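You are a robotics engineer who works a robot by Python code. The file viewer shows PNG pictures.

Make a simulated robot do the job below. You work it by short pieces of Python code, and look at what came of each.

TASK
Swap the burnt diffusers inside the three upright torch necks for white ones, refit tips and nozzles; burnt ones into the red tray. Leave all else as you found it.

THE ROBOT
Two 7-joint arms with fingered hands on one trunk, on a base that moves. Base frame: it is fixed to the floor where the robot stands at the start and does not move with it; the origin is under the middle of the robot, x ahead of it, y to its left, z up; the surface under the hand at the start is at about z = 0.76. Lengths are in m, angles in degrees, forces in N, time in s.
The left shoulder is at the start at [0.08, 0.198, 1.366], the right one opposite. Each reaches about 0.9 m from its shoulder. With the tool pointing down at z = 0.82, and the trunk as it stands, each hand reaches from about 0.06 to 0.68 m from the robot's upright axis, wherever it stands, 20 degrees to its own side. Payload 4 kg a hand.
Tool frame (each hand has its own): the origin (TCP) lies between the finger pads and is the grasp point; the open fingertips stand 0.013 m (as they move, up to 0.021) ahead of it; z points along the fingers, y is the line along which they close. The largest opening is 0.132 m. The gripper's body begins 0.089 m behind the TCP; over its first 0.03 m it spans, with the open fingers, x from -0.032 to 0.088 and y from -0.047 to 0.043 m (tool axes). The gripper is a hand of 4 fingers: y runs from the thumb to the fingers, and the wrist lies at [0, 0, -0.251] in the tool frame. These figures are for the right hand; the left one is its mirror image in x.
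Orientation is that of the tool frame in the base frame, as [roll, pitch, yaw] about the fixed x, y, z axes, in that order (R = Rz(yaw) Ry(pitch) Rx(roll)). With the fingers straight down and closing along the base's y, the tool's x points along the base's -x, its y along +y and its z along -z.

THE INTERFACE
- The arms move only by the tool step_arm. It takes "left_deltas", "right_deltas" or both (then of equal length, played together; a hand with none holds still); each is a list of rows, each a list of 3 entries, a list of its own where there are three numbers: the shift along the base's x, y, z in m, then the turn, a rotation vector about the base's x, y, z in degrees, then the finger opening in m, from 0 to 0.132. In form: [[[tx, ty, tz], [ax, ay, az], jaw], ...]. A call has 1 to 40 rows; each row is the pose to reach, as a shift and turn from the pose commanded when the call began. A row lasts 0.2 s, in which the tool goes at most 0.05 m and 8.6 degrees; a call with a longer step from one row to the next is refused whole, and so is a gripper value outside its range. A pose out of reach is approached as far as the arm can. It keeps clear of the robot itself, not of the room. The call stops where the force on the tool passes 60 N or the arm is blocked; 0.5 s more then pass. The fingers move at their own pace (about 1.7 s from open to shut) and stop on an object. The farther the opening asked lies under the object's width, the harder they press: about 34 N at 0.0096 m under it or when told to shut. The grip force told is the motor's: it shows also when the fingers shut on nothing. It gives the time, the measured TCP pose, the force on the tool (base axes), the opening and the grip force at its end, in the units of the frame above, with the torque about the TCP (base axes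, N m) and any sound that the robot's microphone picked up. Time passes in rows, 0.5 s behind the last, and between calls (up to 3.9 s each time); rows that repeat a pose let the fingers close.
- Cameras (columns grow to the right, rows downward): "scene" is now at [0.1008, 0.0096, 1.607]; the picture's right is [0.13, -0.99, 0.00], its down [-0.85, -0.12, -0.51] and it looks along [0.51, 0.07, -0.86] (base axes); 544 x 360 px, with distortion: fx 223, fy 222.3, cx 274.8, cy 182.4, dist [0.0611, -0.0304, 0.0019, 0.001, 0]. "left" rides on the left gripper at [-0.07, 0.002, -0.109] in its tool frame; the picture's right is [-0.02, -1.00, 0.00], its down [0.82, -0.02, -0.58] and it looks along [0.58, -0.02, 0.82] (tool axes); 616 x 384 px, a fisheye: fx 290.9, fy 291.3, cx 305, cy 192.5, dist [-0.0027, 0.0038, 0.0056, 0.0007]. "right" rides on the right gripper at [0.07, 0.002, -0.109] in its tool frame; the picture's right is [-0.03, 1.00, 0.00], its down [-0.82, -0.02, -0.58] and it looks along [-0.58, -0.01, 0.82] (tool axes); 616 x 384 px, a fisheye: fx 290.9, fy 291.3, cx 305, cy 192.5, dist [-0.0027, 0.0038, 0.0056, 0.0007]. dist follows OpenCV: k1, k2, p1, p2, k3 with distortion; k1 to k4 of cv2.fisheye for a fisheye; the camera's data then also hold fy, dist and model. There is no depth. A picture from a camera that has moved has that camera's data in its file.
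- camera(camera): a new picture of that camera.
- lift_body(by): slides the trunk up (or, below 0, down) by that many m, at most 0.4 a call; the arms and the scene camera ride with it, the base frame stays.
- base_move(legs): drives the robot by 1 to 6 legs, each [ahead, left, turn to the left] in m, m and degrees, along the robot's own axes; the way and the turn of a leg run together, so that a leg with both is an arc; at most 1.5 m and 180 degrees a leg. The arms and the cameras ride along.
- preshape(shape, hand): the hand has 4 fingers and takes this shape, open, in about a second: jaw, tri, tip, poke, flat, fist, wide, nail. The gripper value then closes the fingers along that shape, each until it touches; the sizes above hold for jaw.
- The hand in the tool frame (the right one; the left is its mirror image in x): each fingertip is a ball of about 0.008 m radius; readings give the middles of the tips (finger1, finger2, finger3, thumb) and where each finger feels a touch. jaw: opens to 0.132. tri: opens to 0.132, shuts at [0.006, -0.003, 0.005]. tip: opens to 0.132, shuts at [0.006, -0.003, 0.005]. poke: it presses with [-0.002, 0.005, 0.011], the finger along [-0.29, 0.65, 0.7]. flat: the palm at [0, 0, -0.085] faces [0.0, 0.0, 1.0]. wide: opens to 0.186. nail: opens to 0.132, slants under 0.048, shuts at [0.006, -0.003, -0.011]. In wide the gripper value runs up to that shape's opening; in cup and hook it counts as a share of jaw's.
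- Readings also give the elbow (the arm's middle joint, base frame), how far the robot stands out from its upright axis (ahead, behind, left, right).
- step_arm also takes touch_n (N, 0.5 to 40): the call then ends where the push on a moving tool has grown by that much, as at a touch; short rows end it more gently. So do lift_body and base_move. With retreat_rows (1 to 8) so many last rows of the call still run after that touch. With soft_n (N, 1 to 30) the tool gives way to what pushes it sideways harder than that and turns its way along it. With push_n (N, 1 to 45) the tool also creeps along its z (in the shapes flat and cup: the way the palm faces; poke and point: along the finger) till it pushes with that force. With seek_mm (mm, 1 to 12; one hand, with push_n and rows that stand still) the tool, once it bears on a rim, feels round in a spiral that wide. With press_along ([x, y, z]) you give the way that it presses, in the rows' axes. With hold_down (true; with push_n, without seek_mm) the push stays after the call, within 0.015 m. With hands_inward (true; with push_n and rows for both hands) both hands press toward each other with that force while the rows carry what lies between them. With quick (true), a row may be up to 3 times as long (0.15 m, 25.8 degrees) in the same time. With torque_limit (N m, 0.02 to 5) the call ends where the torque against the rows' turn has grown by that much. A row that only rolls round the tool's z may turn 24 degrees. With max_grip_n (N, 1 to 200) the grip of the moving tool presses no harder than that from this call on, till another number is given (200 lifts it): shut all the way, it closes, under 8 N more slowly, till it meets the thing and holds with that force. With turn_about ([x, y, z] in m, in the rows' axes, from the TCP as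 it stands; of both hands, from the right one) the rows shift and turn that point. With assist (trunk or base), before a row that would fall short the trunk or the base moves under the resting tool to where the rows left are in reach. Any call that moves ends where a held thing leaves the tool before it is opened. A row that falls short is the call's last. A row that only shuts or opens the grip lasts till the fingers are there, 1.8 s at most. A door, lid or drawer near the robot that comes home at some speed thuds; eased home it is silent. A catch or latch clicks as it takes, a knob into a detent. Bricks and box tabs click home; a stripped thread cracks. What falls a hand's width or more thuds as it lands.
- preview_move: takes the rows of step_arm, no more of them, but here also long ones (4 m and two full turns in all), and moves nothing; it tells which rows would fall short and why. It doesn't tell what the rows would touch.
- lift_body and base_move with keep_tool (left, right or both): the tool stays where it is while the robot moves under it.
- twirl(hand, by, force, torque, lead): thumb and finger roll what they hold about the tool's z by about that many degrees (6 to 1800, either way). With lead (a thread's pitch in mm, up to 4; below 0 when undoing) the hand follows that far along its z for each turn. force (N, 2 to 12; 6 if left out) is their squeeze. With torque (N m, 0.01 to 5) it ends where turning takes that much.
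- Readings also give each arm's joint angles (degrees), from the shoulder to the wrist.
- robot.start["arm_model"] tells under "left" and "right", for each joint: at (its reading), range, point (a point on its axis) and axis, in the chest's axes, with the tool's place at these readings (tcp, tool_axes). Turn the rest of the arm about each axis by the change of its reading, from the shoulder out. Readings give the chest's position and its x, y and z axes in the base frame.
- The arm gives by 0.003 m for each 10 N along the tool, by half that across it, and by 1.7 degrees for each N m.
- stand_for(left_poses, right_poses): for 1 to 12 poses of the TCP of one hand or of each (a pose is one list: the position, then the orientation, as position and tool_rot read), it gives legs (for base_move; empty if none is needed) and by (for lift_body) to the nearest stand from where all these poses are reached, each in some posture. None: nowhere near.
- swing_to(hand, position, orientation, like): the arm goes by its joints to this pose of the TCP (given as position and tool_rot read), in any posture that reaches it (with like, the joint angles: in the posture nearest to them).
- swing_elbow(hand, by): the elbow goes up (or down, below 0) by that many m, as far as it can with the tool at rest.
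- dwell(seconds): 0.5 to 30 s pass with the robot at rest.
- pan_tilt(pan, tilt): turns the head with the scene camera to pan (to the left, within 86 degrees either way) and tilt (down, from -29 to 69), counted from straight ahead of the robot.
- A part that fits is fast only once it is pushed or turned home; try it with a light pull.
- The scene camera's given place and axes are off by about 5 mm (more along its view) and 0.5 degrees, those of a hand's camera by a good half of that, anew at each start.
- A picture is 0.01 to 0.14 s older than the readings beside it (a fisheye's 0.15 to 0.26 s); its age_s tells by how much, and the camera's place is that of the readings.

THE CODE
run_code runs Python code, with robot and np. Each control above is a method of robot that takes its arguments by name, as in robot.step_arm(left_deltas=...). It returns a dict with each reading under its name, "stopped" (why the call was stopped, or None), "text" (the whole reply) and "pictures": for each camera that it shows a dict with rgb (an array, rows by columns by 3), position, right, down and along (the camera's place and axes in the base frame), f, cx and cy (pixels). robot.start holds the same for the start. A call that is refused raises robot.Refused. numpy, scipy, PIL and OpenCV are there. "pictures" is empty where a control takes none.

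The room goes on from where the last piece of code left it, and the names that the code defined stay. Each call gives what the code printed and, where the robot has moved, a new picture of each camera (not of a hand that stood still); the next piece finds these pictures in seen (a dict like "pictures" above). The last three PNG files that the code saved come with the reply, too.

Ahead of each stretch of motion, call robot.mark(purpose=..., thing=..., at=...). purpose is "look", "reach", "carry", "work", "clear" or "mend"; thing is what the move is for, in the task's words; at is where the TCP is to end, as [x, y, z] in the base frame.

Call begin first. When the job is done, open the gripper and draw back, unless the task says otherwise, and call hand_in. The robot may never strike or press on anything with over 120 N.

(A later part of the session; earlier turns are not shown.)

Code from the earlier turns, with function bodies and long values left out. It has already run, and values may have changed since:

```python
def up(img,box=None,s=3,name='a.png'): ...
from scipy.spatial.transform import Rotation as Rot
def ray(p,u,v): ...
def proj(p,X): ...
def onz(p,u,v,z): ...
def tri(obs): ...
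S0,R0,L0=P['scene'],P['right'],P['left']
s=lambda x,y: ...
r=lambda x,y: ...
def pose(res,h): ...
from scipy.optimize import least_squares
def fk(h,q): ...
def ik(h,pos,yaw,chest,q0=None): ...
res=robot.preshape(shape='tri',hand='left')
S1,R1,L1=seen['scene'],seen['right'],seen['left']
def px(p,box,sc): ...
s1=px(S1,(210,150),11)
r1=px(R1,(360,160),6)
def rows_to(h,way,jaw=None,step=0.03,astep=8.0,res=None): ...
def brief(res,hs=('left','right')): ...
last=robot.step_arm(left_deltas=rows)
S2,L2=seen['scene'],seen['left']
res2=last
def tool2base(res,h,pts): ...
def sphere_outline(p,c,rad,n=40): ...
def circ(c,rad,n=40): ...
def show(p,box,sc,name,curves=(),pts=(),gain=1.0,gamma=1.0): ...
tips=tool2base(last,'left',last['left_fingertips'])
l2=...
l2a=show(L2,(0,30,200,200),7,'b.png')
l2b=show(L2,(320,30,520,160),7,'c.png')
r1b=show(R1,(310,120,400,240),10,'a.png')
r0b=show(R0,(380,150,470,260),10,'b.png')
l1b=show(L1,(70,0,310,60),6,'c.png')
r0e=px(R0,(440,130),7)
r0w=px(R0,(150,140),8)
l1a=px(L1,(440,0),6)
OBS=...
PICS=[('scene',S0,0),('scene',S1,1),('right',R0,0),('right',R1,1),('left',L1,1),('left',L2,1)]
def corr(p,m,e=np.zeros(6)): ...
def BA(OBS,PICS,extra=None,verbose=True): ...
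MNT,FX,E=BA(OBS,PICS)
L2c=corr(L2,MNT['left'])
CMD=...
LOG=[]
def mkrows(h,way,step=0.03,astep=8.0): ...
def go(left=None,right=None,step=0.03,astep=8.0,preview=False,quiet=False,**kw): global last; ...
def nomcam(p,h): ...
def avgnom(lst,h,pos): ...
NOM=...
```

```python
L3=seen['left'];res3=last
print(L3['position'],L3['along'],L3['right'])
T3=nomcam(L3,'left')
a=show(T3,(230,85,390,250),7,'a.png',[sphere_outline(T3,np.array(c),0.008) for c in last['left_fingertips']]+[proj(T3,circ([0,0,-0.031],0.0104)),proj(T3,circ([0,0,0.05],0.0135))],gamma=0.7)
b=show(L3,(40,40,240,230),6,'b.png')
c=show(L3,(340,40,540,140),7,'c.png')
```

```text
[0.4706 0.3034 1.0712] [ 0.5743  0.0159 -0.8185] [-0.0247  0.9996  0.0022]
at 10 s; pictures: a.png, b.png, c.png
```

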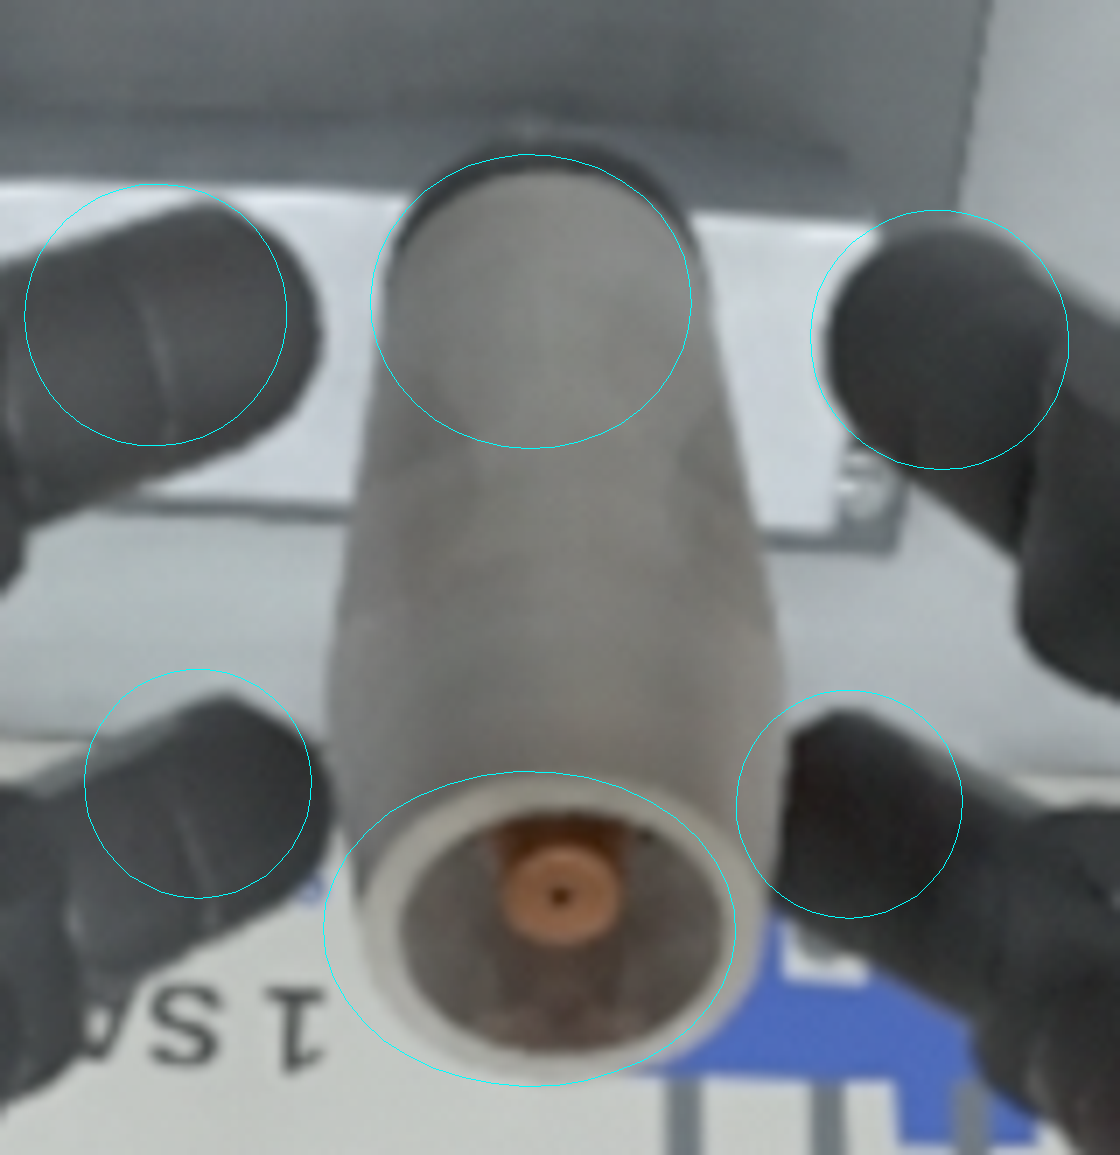

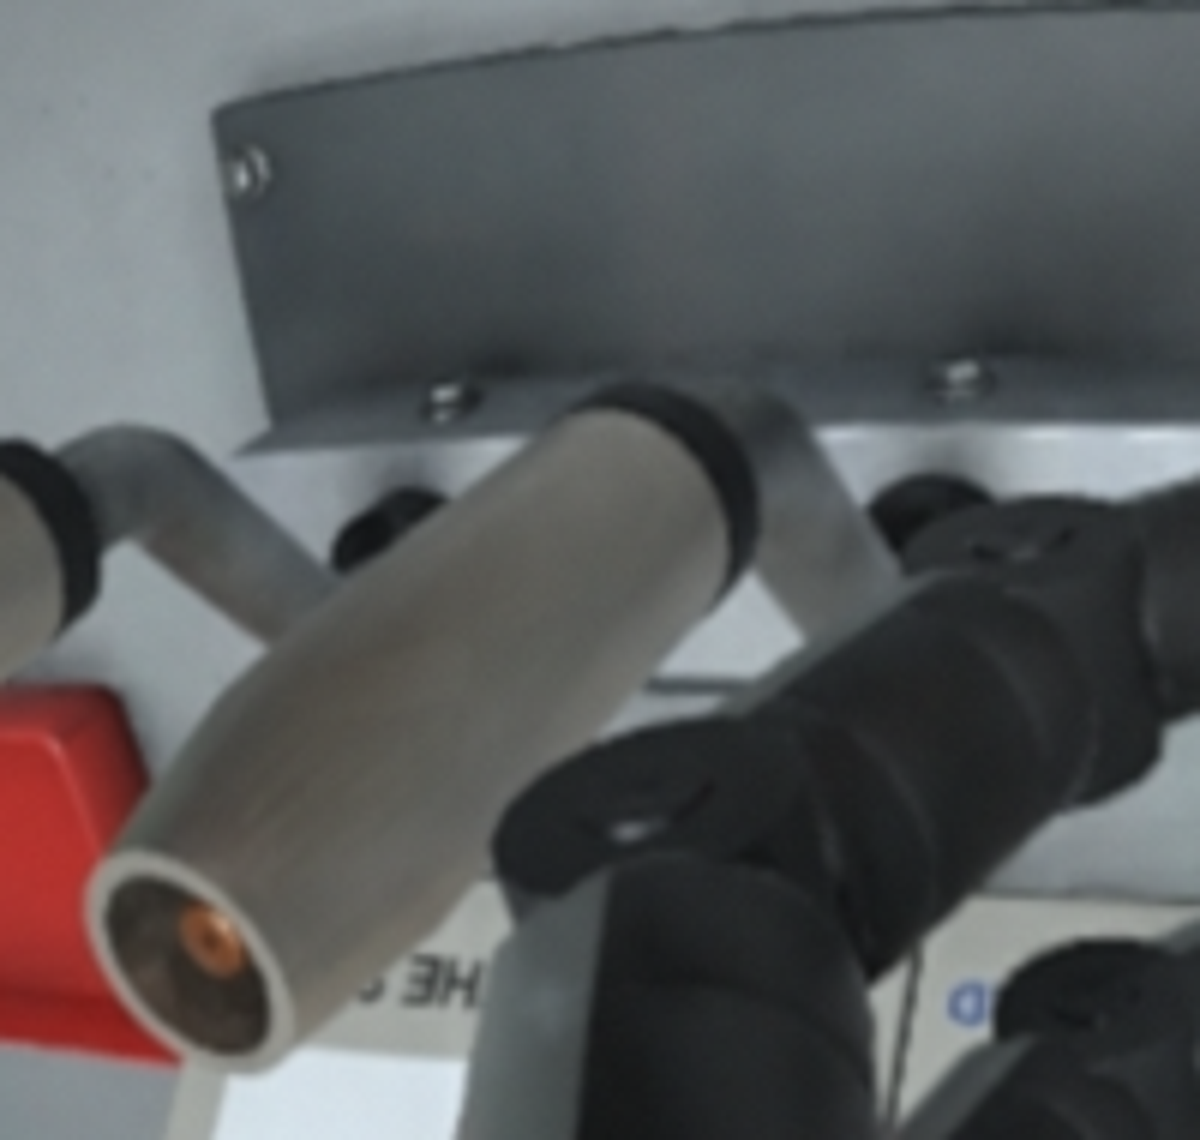

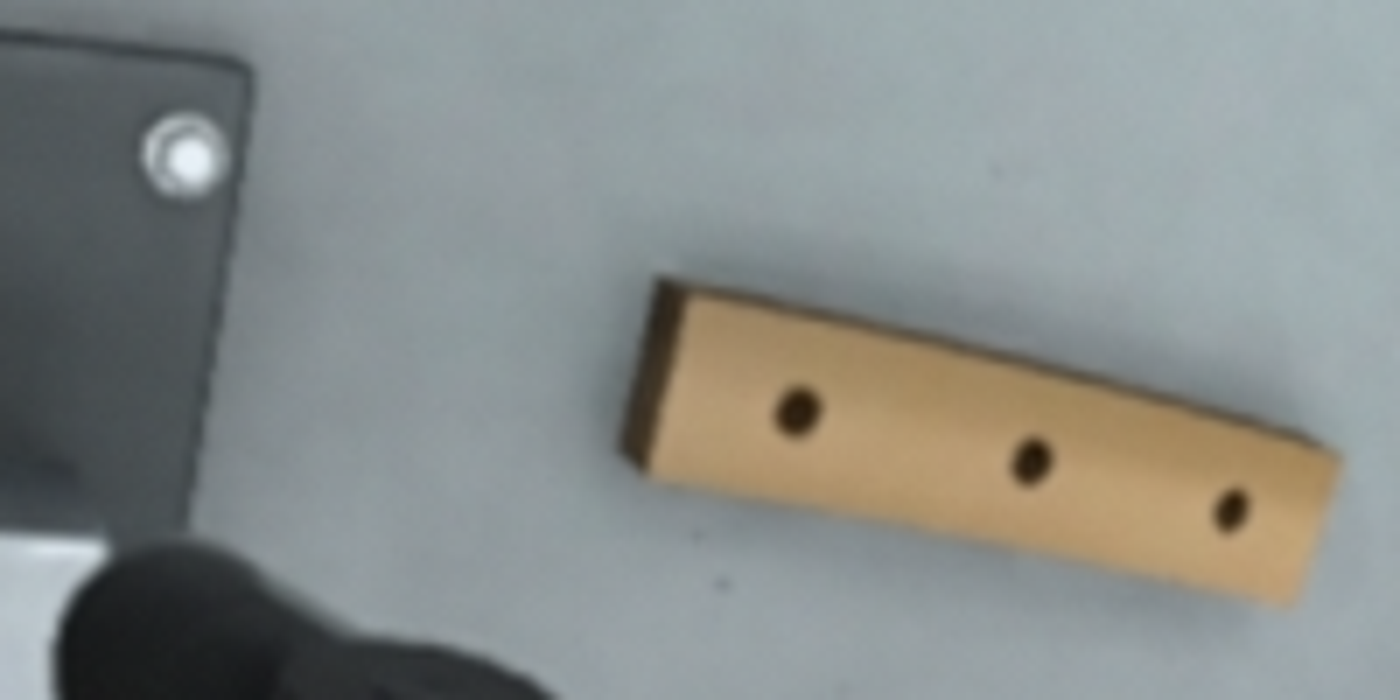

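```python
go(left=[([0.5411,0.3072,0.96],None,0.024),(None,None,0.0),(None,None,0.0),(None,None,0.0)],max_grip_n=30)
print(last['text'])
```

```text
t 12.1 stopped None
left [0.541, 0.3049, 0.961] [-179.9, 0.2, 0.1] F [2.9, -2.0, 0.2] T [-0.06, -0.11, 0.0] open 0.0016 29.8 tri
   tips [[-0.0178, 0.0055, 0.0042], [0.0183, 0.0074, 0.0039], [0.0176, -0.0082, 0.0044], [-0.0189, -0.0043, 0.0031]] q [0.7, -14.8, 73.3, 51.6, 55.7, -142.4, -34.9]
  > left_touch: [-, [0.0148, 0.0039, 0.0068], [0.0137, -0.005, 0.0074], -]
  > left joints allow a turn about the tool's z of: [150.0, -220.0]
   read-cmd mm [-0.1 -2.3  1. ]
time_s: 12.1
left_position: [0.541, 0.3049, 0.961]
left_tool_rot: [-179.9, 0.2, 0.1]
left_ft_force: [2.9, -2.0, 0.2]
left_mean force: [2.4, -1.16, 0.14]
left_ft_torque: [-0.06, -0.11, 0.0]
left_opening: 0.0016
left_finger_force: 29.8
left_shape: tri
left_fingertips: [[-0.0178, 0.0055, 0.0042], [0.0183, 0.0074, 0.0039], [0.0176, -0.0082, 0.0044], [-0.0189, -0.0043, 0.0031]]
left_touch: [-, [0.0148, 0.0039, 0.0068], [0.0137, -0.005, 0.0074], -]
left_joint angles: [0.7, -14.8, 73.3, 51.6, 55.7, -142.4, -34.9]
left_elbow: [0.2383, 0.3003, 1.1462]
right_position: [0.41, -0.0209, 0.9862]
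right_tool_rot: [-180.0, -0.1, -180.0]
right_ft_force: [0.4, 0.1, -0.5]
right_mean force: [-0.24, -0.1, -0.18]
right_ft_torque: [0.0, -0.02, 0.01]
right_opening: 0.1321
right_finger_force: 0.0
right_shape: jaw
right_fingertips: [[0.0186, 0.0743, 0.0054], [-0.0186, 0.0749, 0.0055], [-0.0176, -0.074, 0.0047], [0.0184, -0.0744, 0.0056]]
right_joint angles: [-14.7, -44.9, 81.2, 81.4, 107.1, 162.5, 31.8]
right_elbow: [0.1288, -0.0945, 1.1297]
left joints allow a turn about the tool's z of: [150.0, -220.0]
trunk travel left (down, up): [-0.775, 0.065]
robot x, y, heading: [0.0407, 0.0989, 0.1]
stands out: [0.562, 0.275, 0.275, 0.294]
chest position: [0.0439, 0.102, 1.3619]
chest axes: [[1.0, -0.0001, -0.0025], [0.0001, 1.0, 0.0], [0.0025, 0.0, 1.0]]
head pan, tilt: [7.7, 59.3]
at 12 s; pictures: scene, left
```

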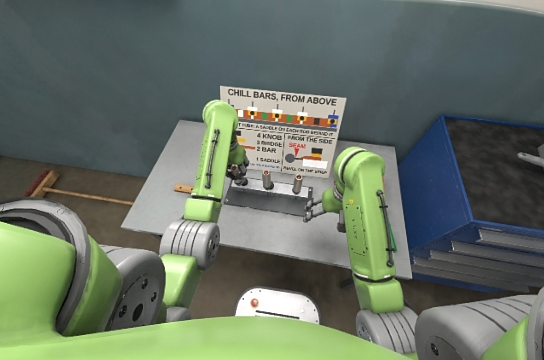

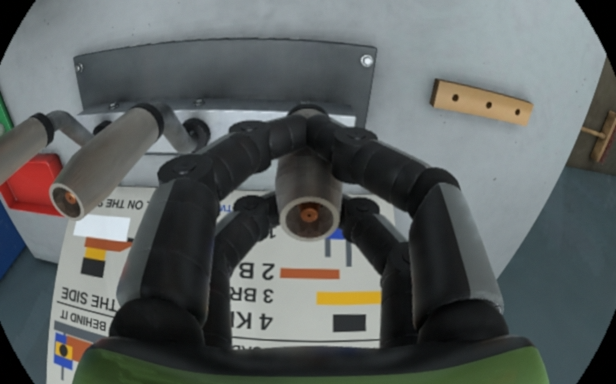

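```python
L4=seen['left'];res4=last
print(L4['position'])
T4=nomcam(L4,'left')
a=show(T4,(220,85,400,260),6,'a.png',[sphere_outline(T4,np.array(c),0.008) for c in last['left_fingertips']],proj(T4,last['left_fingertips']),gamma=0.55)
Rn=robot.camera(camera='right')['pictures']['right']
b=show(Rn,(500,180,616,320),8,'b.png',gamma=0.7)
print(last.keys())
```

```text
[0.4718 0.3056 1.0693]
dict_keys(['stopped', 'text', 'time_s', 'left_position', 'left_tool_rot', 'left_ft_force', 'left_mean force', 'left_ft_torque', 'left_opening', 'left_finger_force', 'left_shape', 'left_fingertips', 'left_touch', 'left_joint angles', 'left_elbow', 'right_position', 'right_tool_rot', 'right_ft_force', 'right_mean force', 'right_ft_torque', 'right_opening', 'right_finger_force', 'right_shape', 'right_fingertips', 'right_joint angles', 'right_elbow', "left joints allow a turn about the tool's z of", 'trunk travel left (down, up)', 'robot x, y, heading', 'stands out', 'chest position', 'chest axes', 'head pan, tilt', 'pictures'])
at 12 s; pictures: a.png, b.png
```

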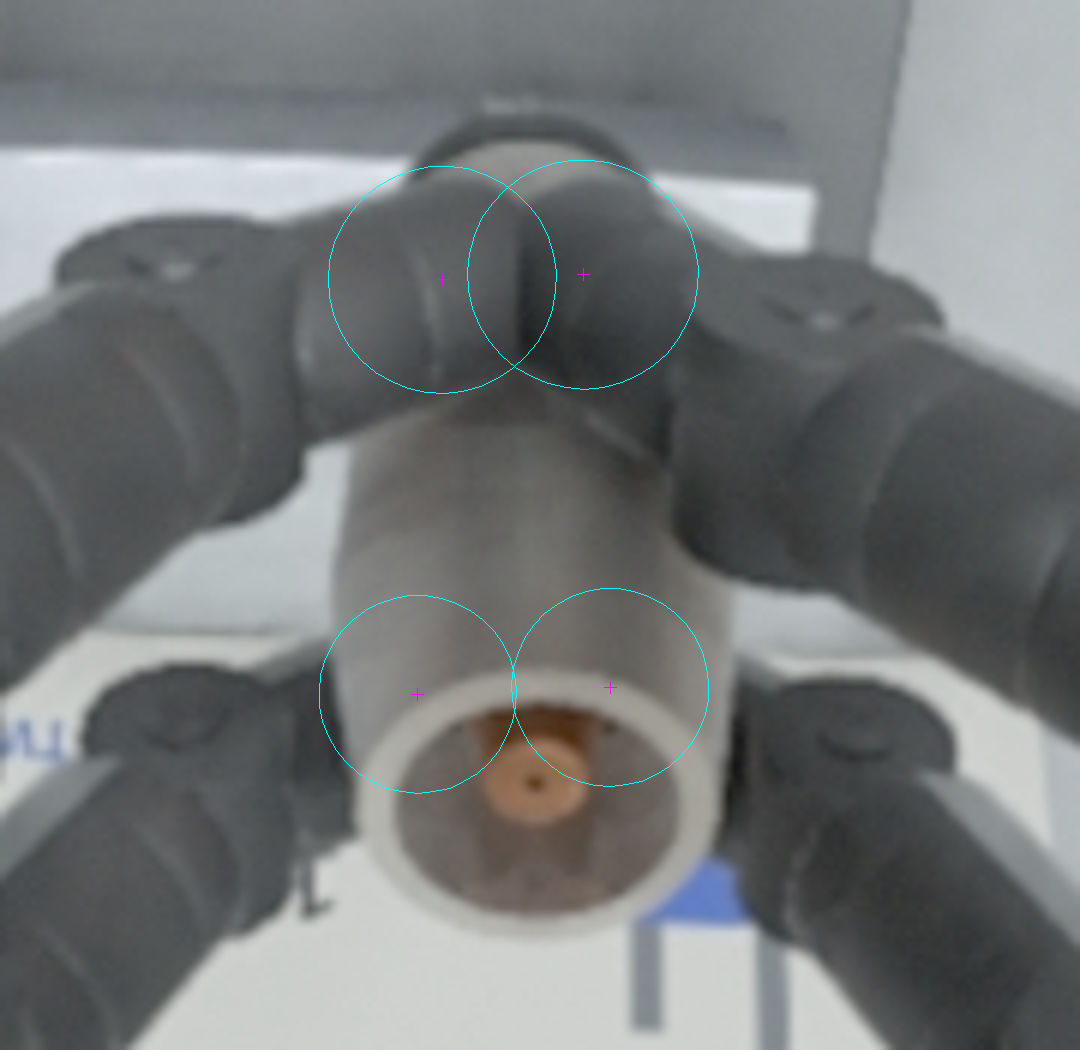

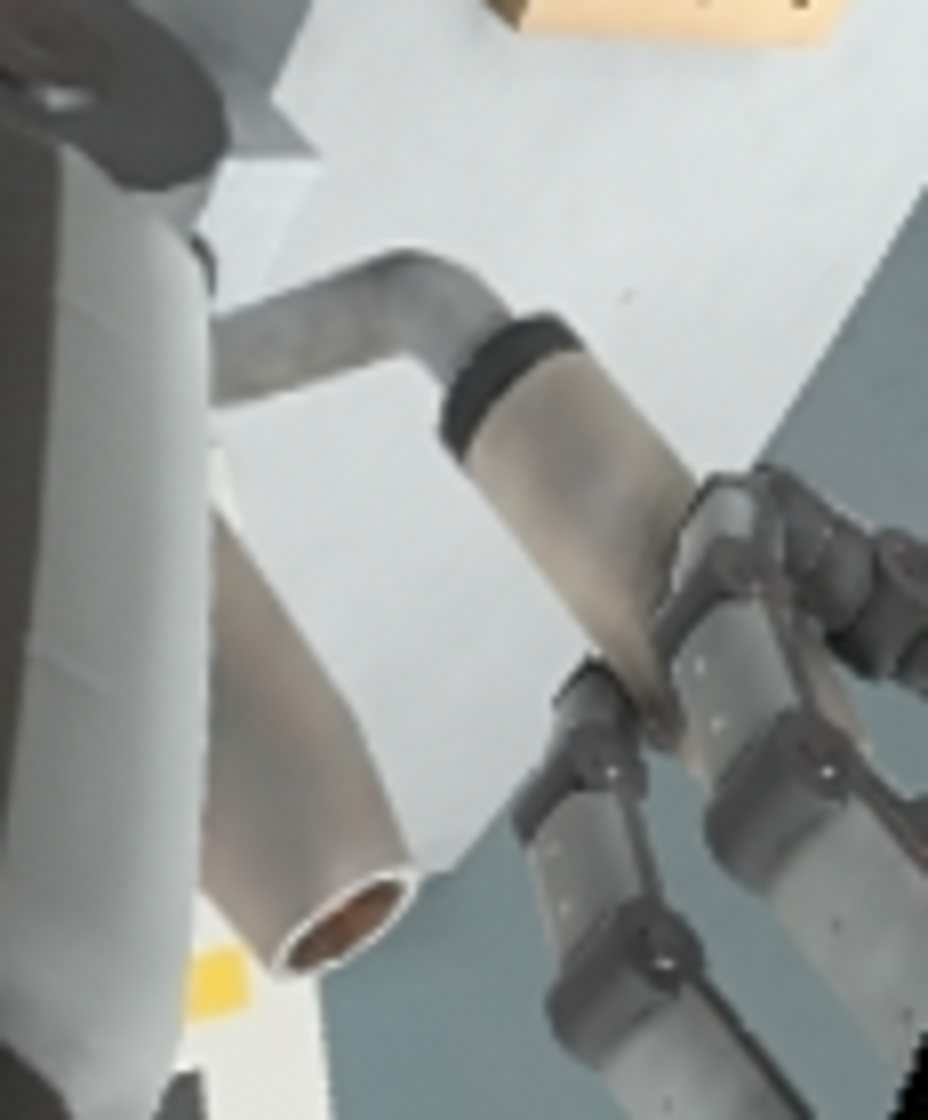

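```python
robot.mark(purpose='mend',thing='nozzle of the left torch neck',at=[0.5605,0.307,0.96])
last=robot.preshape(shape='tip',hand='left'); CMD['left']['j']=0.132
brief(last,('left',))
go(left=[([0.551,0.3072,0.96],None,0.085),([0.5605,0.3072,0.96],None,0.038)],step=0.004)
L5=seen5=last['pictures'].get('left') or robot.camera(camera='left')['pictures']['left']
```

```text
t 13.0 stopped None
left [0.5397, 0.3068, 0.9626] [-179.9, 0.2, 0.1] F [0.0, -0.1, 0.5] T [0.0, 0.01, 0.01] open 0.1223 0.1 tip
   tips [[-0.0191, 0.0689, 0.007], [0.0181, 0.0656, 0.0083], [0.0183, -0.069, 0.0062], [-0.0179, -0.0694, 0.008]] q [0.8, -14.8, 73.4, 51.6, 55.7, -142.5, -35.0]
t 14.9 stopped None
left [0.5606, 0.308, 0.9618] [-179.9, 0.3, 0.1] F [-0.4, -0.3, -1.5] T [-0.02, 0.02, -0.01] open 0.052 2.7 tip
   tips [[-0.018, 0.0302, 0.0063], [0.0185, 0.0306, 0.0057], [0.0174, -0.0304, 0.0056], [-0.0184, -0.0377, 0.0048]] q [0.8, -8.9, 70.0, 48.2, 54.4, -140.8, -36.3]
  > left joints allow a turn about the tool's z of: [150.0, -220.0]
   read-cmd mm [0.1 0.8 1.8]
at 15 s; pictures: scene, left
```

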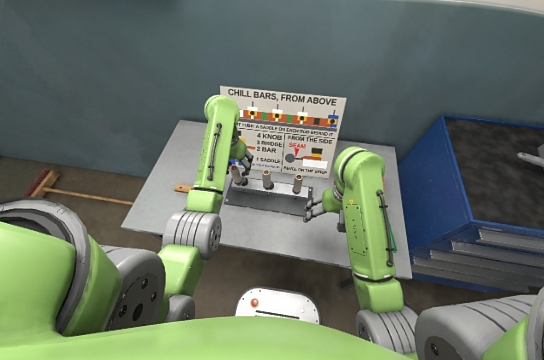

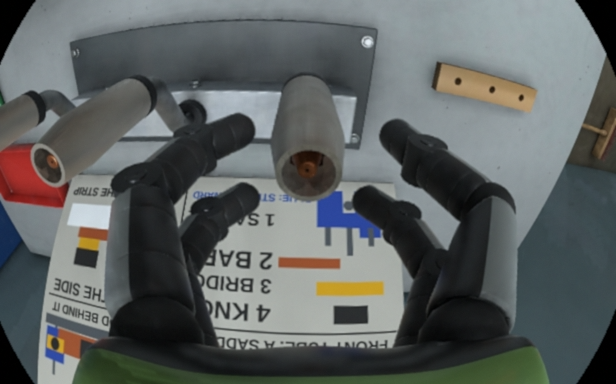

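```python
c=robot.camera(camera='left');L5=c['pictures']['left'];print(c['text'])
T5=nomcam(L5,'left')
a=show(T5,(220,60,400,230),6,'a.png',[proj(T5,circ([-0.018,0,-0.029],0.0104)),proj(T5,circ([-0.018,0,0.05],0.0135)),proj(T5,circ([-0.018,0,0.005],0.0135))],proj(T5,[[-0.018,0.027,0.005],[-0.018,-0.027,0.005]]),gamma=0.7)
```

```text
taken
at 15 s; pictures: a.png
```

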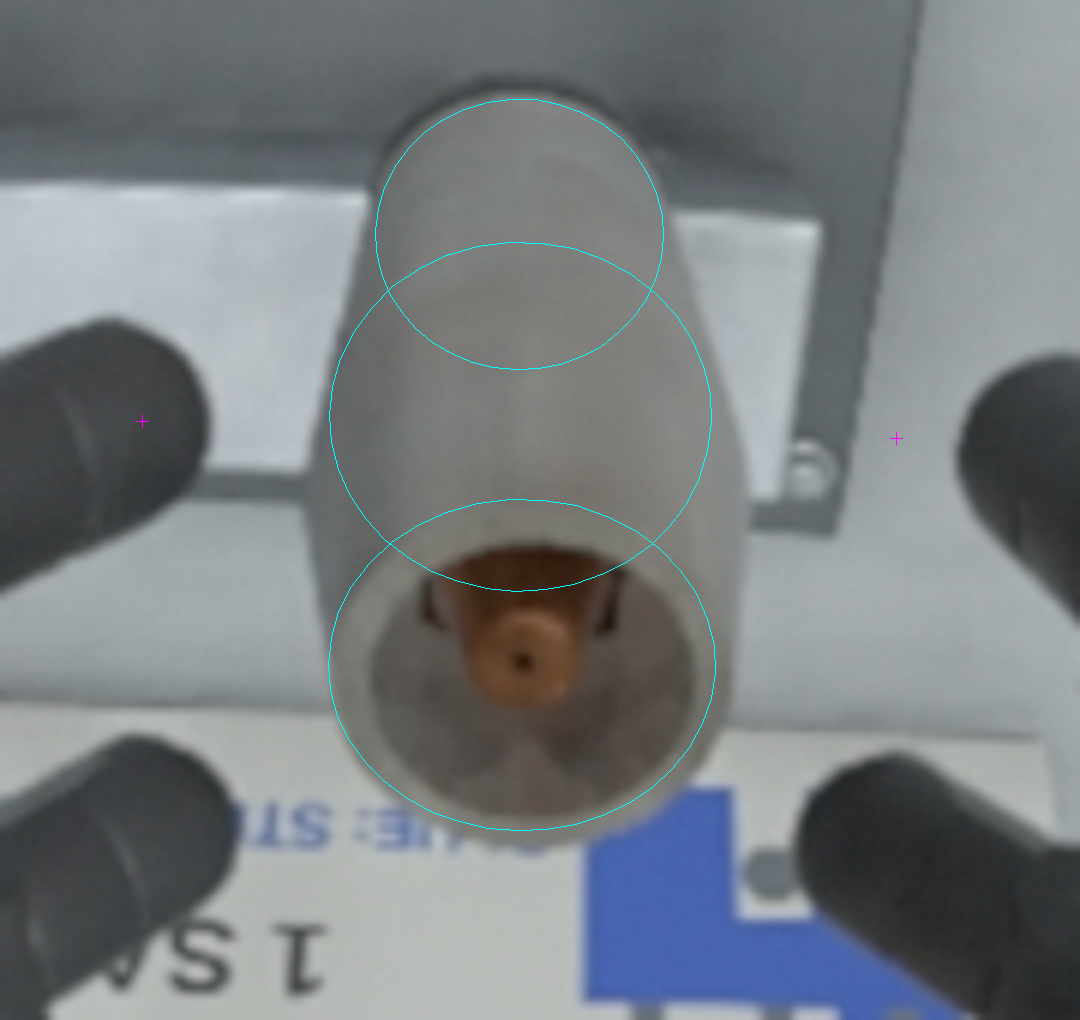

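```python
robot.mark(purpose='reach',thing='nozzle of the left torch neck',at=[0.5605,0.307,0.96])
go(left=[(None,None,0.0),(None,None,0.0),(None,None,0.0)],max_grip_n=30)
print(last.get('left_mean force'))
```

```text
t 16.8 stopped None
left [0.5599, 0.3077, 0.9604] [-179.9, 0.2, 0.1] F [0.9, -1.0, -0.3] T [0.02, -0.02, 0.09] open 0.0168 30.2 tip
   tips [[-0.0172, 0.0203, 0.0044], [0.0175, 0.0053, 0.0041], [0.0178, -0.0051, 0.0037], [-0.0181, -0.0195, 0.0053]] q [0.8, -9.0, 69.9, 48.3, 54.4, -140.7, -36.3]
  > left_touch: [[-0.0201, 0.0148, 0.0037], -, -, [-0.0188, -0.0142, 0.0049]]
  > left joints allow a turn about the tool's z of: [150.0, -220.0]
   read-cmd mm [-0.6  0.5  0.4]
[0.18, -0.16, 0.23]
at 17 s; pictures: scene, left
```

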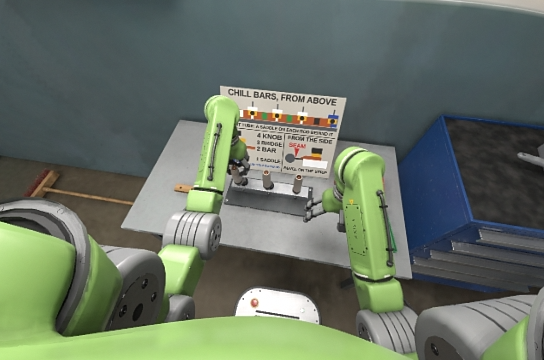

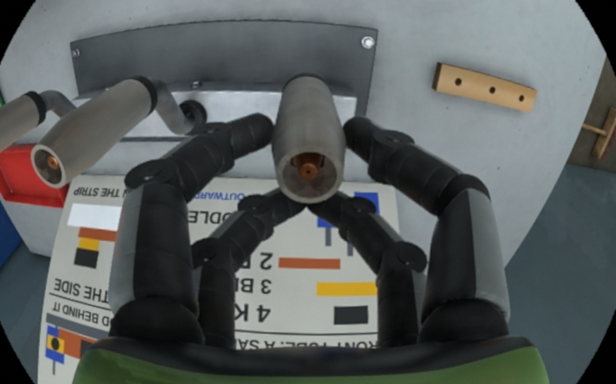

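```python
robot.mark(purpose='work',thing='nozzle of the left torch neck',at=[0.5605,0.307,0.975])
go(left=[([0.5605,0.3072,0.975],None,None)],step=0.003,touch_n=20)
```

```text
t 18.3 stopped None
left [0.5606, 0.3073, 0.9762] [-179.9, 0.0, 0.1] F [0.8, 0.4, -1.5] T [-0.01, -0.04, -0.03] open 0.0161 13.9 tip
   tips [[-0.0181, 0.0201, 0.0054], [0.0175, 0.0053, 0.0041], [0.0178, -0.0051, 0.0037], [-0.0178, -0.0173, 0.0042]] q [0.9, -9.3, 73.1, 46.8, 56.4, -143.3, -34.4]
  > left_touch: [[-0.0199, 0.0157, 0.0039], -, -, [-0.0184, -0.0139, 0.0041]]
  > left joints allow a turn about the tool's z of: [150.0, -220.0]
  > heard: pop
   read-cmd mm [0.1 0.1 1.2]
at 18 s; pictures: scene, left
```

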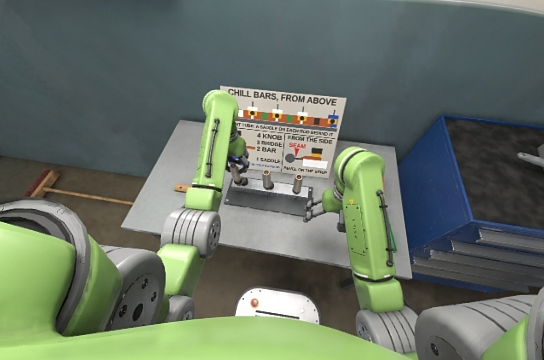

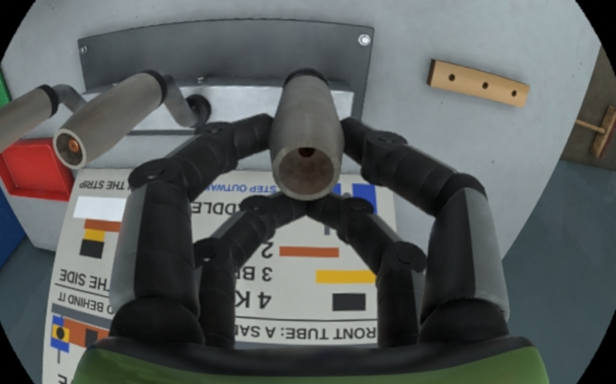

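```python
L6=seen['left']
way=[([0.5605,0.3072,1.052],None,None,0.016),([0.535,0.318,1.056],None,None,0.02),([0.49,0.34,1.03],None,None),([0.455,0.36,0.95],None,None),([0.448,0.365,0.86],None,None),([0.448,0.365,0.832],None,None,0.015)]
go(left=way,preview=True)
a=show(nomcam(L6,'left'),(220,60,400,230),6,'a.png',[proj(T5,circ([-0.018,0,-0.029],0.0104)),proj(T5,circ([-0.018,0,0.05],0.0135))],gamma=0.7)
```

```text
18 rows: ['every row is in reach']
at 18 s; pictures: scene, a.png
```

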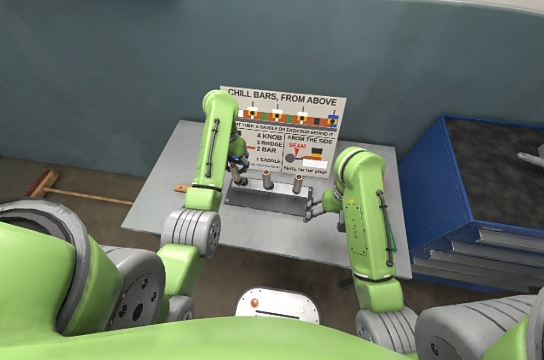

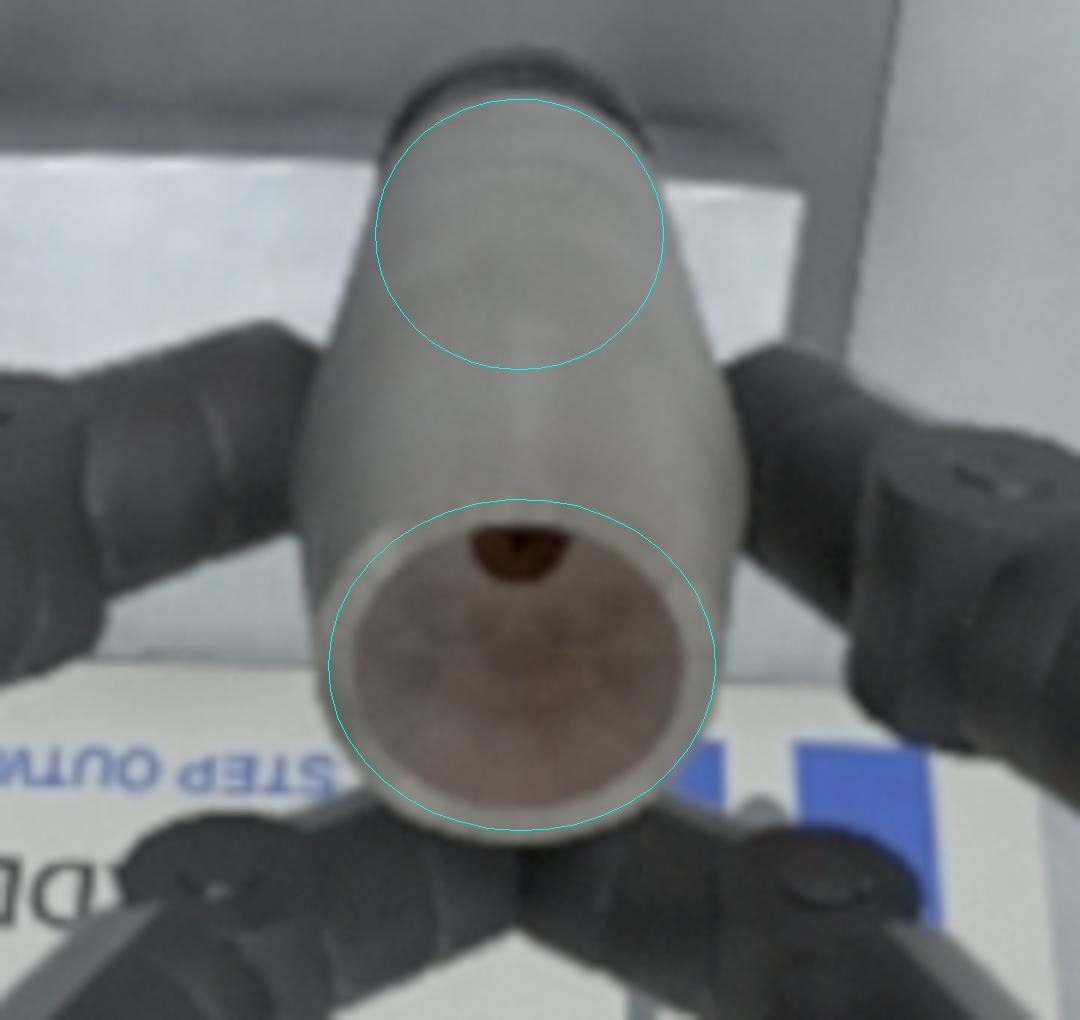

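```python
robot.mark(purpose='carry',thing='nozzle of the left torch neck',at=[0.448,0.365,0.813])
go(left=way)
if not last['stopped']:
    go(left=[([0.448,0.365,0.805],None,None)],step=0.003,touch_n=2.0)
```

```text
t 22.3 stopped None
left [0.4486, 0.3652, 0.8328] [-179.9, 0.2, 0.1] F [-1.2, -0.1, -2.2] T [0.0, -0.02, 0.04] open 0.0159 30.2 tip
   tips [[-0.0177, 0.0189, 0.0047], [0.0175, 0.0053, 0.0041], [0.0178, -0.0051, 0.0037], [-0.0178, -0.0173, 0.0042]] q [11.2, -28.6, 54.6, 71.8, 41.4, -121.1, -59.7]
  > left_touch: [[-0.0201, 0.0147, 0.0044], -, -, [-0.0196, -0.0135, 0.0041]]
  > left joints allow a turn about the tool's z of: [120.0, -220.0]
   read-cmd mm [0.6 0.2 0.8]
t 24.9 stopped stopped in row 9 (left hand): the force on the tool changed by as much as was asked; the commanded pose now lies on the row's line, as far along as the tool got
left [0.4471, 0.3653, 0.8082] [-179.9, 0.1, 0.1] F [-0.4, -1.1, -0.2] T [0.01, 0.0, 0.03] open 0.0159 30.0 tip
   tips [[-0.0177, 0.0189, 0.0047], [0.0175, 0.0053, 0.0041], [0.0178, -0.0051, 0.0037], [-0.0178, -0.0173, 0.0042]] q [11.1, -26.6, 50.6, 70.2, 38.4, -115.7, -62.5]
  > left_touch: [[-0.0198, 0.0151, 0.0039], -, -, [-0.02, -0.0137, 0.004]]
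  > left joints allow a turn about the tool's z of: [110.0, -240.0]
  > stopped in row 9 (left hand): the force on the tool changed by as much as was asked; the commanded pose now lies on the row's line, as far along as the tool got
   read-cmd mm [-0.9  0.3  3.2]
at 25 s; pictures: scene, left
```

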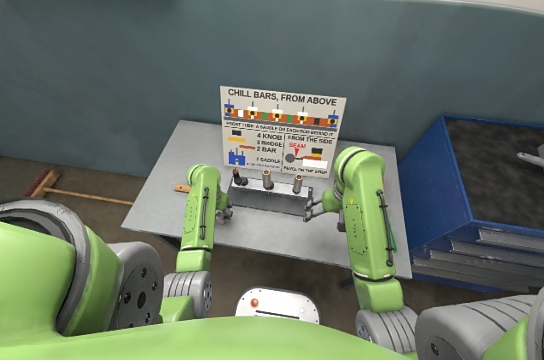

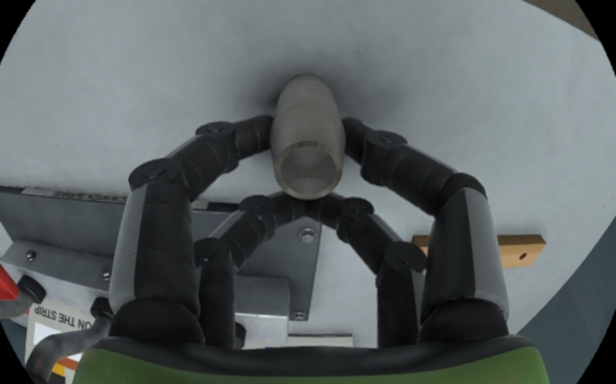

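```python
CMD['left']['p']=np.array([0.448,0.365,0.8078])
L7=seen['left']
Rn=robot.camera(camera='right')['pictures']['right'];R2=Rn
b=show(Rn,(530,195,616,300),11,'b.png',gamma=0.8)
a=show(nomcam(L7,'left'),(220,60,400,230),5,'a.png',[proj(T5,circ([-0.018,0,-0.029],0.0104)),proj(T5,circ([-0.018,0,0.05],0.0135))],gamma=0.7)
up(seen['scene']['rgb'],(210,150,330,225),9,'s.png')
Rc=corr(R2,MNT['right'])
for z in np.arange(0.90,1.0,0.01): print(round(z,2),(proj(Rc,[0.541,0.3065,z])[0]-[530,195]+.5)*11)
```

```text
0.9 [346.1753 346.1652]
0.91 [392.2933 402.4408]
0.92 [439.0874 460.4271]
0.93 [486.5363 520.155 ]
0.94 [534.6173 581.6532]
0.95 [583.3062 644.9488]
0.96 [632.5784 710.0668]
0.97 [682.4084 777.0304]
0.98 [732.7712 845.8612]
0.99 [783.6425 916.5789]
at 25 s; pictures: b.png, a.png, s.png
```

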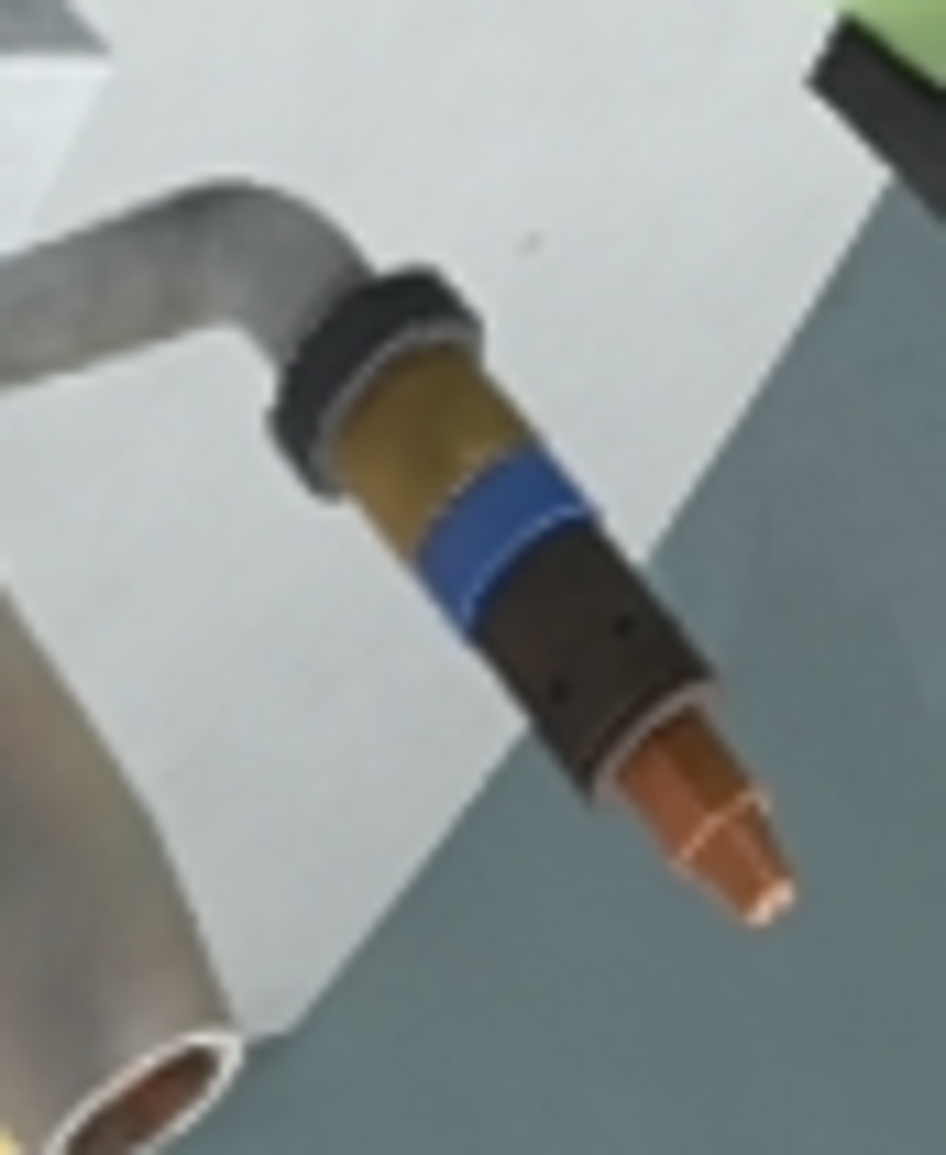

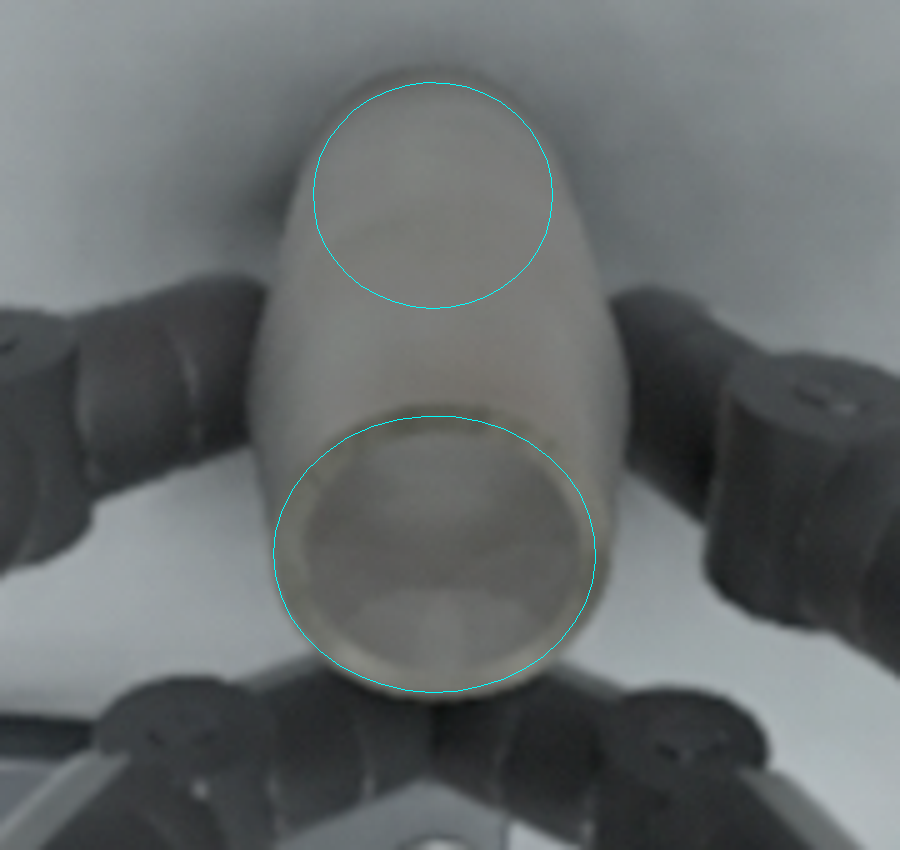

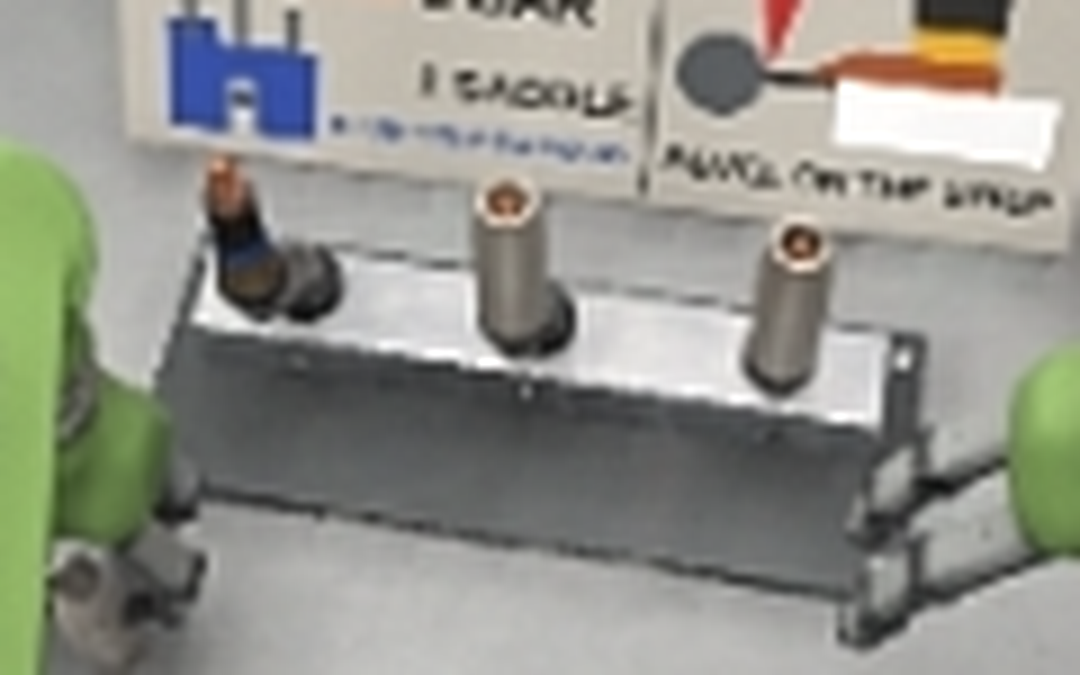

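```python
def go(left=None,right=None,step=0.03,astep=8.0,preview=False,quiet=False,**kw):
    global last
    R={};N={}
    for h,w in (('left',left),('right',right)):
        if w is not None: R[h],N[h]=mkrows(h,w,step,astep)
    n=max(len(v) for v in R.values())
    for h in R: R[h]+= [R[h][-1]]*(n-len(R[h]))
    args={h+'_deltas':v for h,v in R.items()}
    if preview:
        t=robot.preview_move(**args)['text'];print(n,'rows:',[l for l in t.split('\n') if 'fingertips at' not in l]);return
    last=robot.step_arm(**args,**kw)
    for h in R:
        p0=CMD[h]['p'].copy();y0=CMD[h]['yaw'];m=np.array(last[h+'_position'])
        CMD[h].update(N[h])
        if 'push_n' in kw or 'soft_n' in kw: CMD[h]['p']=m
        elif last['stopped']:
            pts=[p0]+[p0+np.array(r_[0]) for r_ in R[h]];best=None
            for i,(A_,B_) in enumerate(zip(pts[:-1],pts[1:])):
                d=B_-A_;t=np.clip((m-A_)@d/max(d@d,1e-12),0,1);q=A_+t*d
                if best is None or np.linalg.norm(q-m)<best[0]: best=(np.linalg.norm(q-m),q,i)
            CMD[h]['p']=best[1];CMD[h]['yaw']=y0+R[h][best[2]][1][2];CMD[h]['j']=R[h][best[2]][2]
        else: LOG.append((h,CMD[h]['p'].copy(),m,CMD[h]['yaw']))
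    if not quiet:
        brief(last,tuple(R))
        for h in R: print('   read-cmd mm',np.round((np.array(last[h+'_position'])-CMD[h]['p'])*1000,1),'cmd',CMD[h], 'mean',last.get(h+'_mean force'))
    return last
NOZ={'L':CMD['left']['p'].copy()}
robot.mark(purpose='clear',thing='nozzle of the left torch neck',at=[0.448,0.365,0.87])
go(left=[(None,None,0.045)],quiet=True)
brief(last,('left',))
if last['left_opening']>0.036:
    robot.mark(purpose='reach',thing='tip of the left torch neck',at=[0.5605,0.3072,1.012])
    go(left=[([0.448,0.365,0.865],None,0.045,0.02),([0.455,0.355,0.95],None,0.04),([0.485,0.335,1.015],None,0.034),([0.53,0.315,1.022],None,0.03),([0.5605,0.3072,1.012],None,0.03,0.02)])
```

```text
t 26.5 stopped None
left [0.4472, 0.3644, 0.8077] [-179.9, 0.1, 0.1] F [-0.5, -0.2, -1.0] T [0.01, 0.0, -0.01] open 0.0452 0.2 tip
   tips [[-0.0184, 0.0312, 0.0049], [0.0179, 0.0303, 0.0057], [0.0176, -0.0297, 0.0051], [-0.0187, -0.0306, 0.0048]] q [11.1, -26.7, 50.6, 70.3, 38.3, -115.5, -62.6]
  > left joints allow a turn about the tool's z of: [110.0, -240.0]
t 29.7 stopped None
left [0.5585, 0.307, 1.012] [-179.9, 0.2, 0.1] F [-0.1, 0.0, -0.3] T [-0.01, 0.02, 0.0] open 0.0302 0.1 tip
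   tips [[-0.0181, 0.0233, 0.0059], [0.0179, 0.023, 0.0045], [0.017, -0.0232, 0.0048], [-0.0174, -0.0234, 0.0057]] q [0.8, -9.3, 78.5, 44.9, 63.1, -151.7, -27.6]
  > left joints allow a turn about the tool's z of: [150.0, -210.0]
   read-cmd mm [-2.  -0.2  0. ] cmd {'p': array([0.5605, 0.3072, 1.012 ]), 'j': 0.03, 'yaw': 0.0} mean None
at 30 s; pictures: scene, left
```

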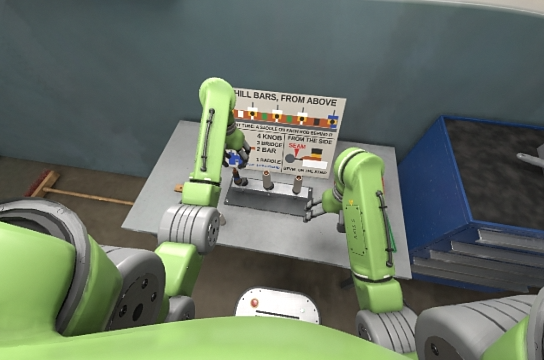

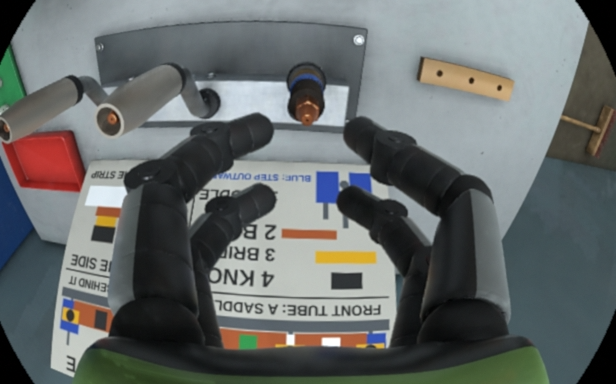

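```python
L8=seen['left'];res8=last
T8=nomcam(L8,'left')
# neck axis at tool x=-0.0185; heights relative to TCP z=1.012
cur=[proj(T8,circ([-0.0185,-0.0006,1.012-z],rr)) for z,rr in[(0.988,0.003),(0.977,0.006),(0.965,0.0098),(0.911,0.0145)]]
a=show(T8,(275,55,340,135),14,'a.png',gamma=0.7)
b=show(T8,(275,55,340,135),14,'b.png',cur,gamma=0.7)
up(seen['scene']['rgb'],(170,150,330,250),7,'s.png')
```

```text
at 30 s; pictures: a.png, b.png, s.png
```

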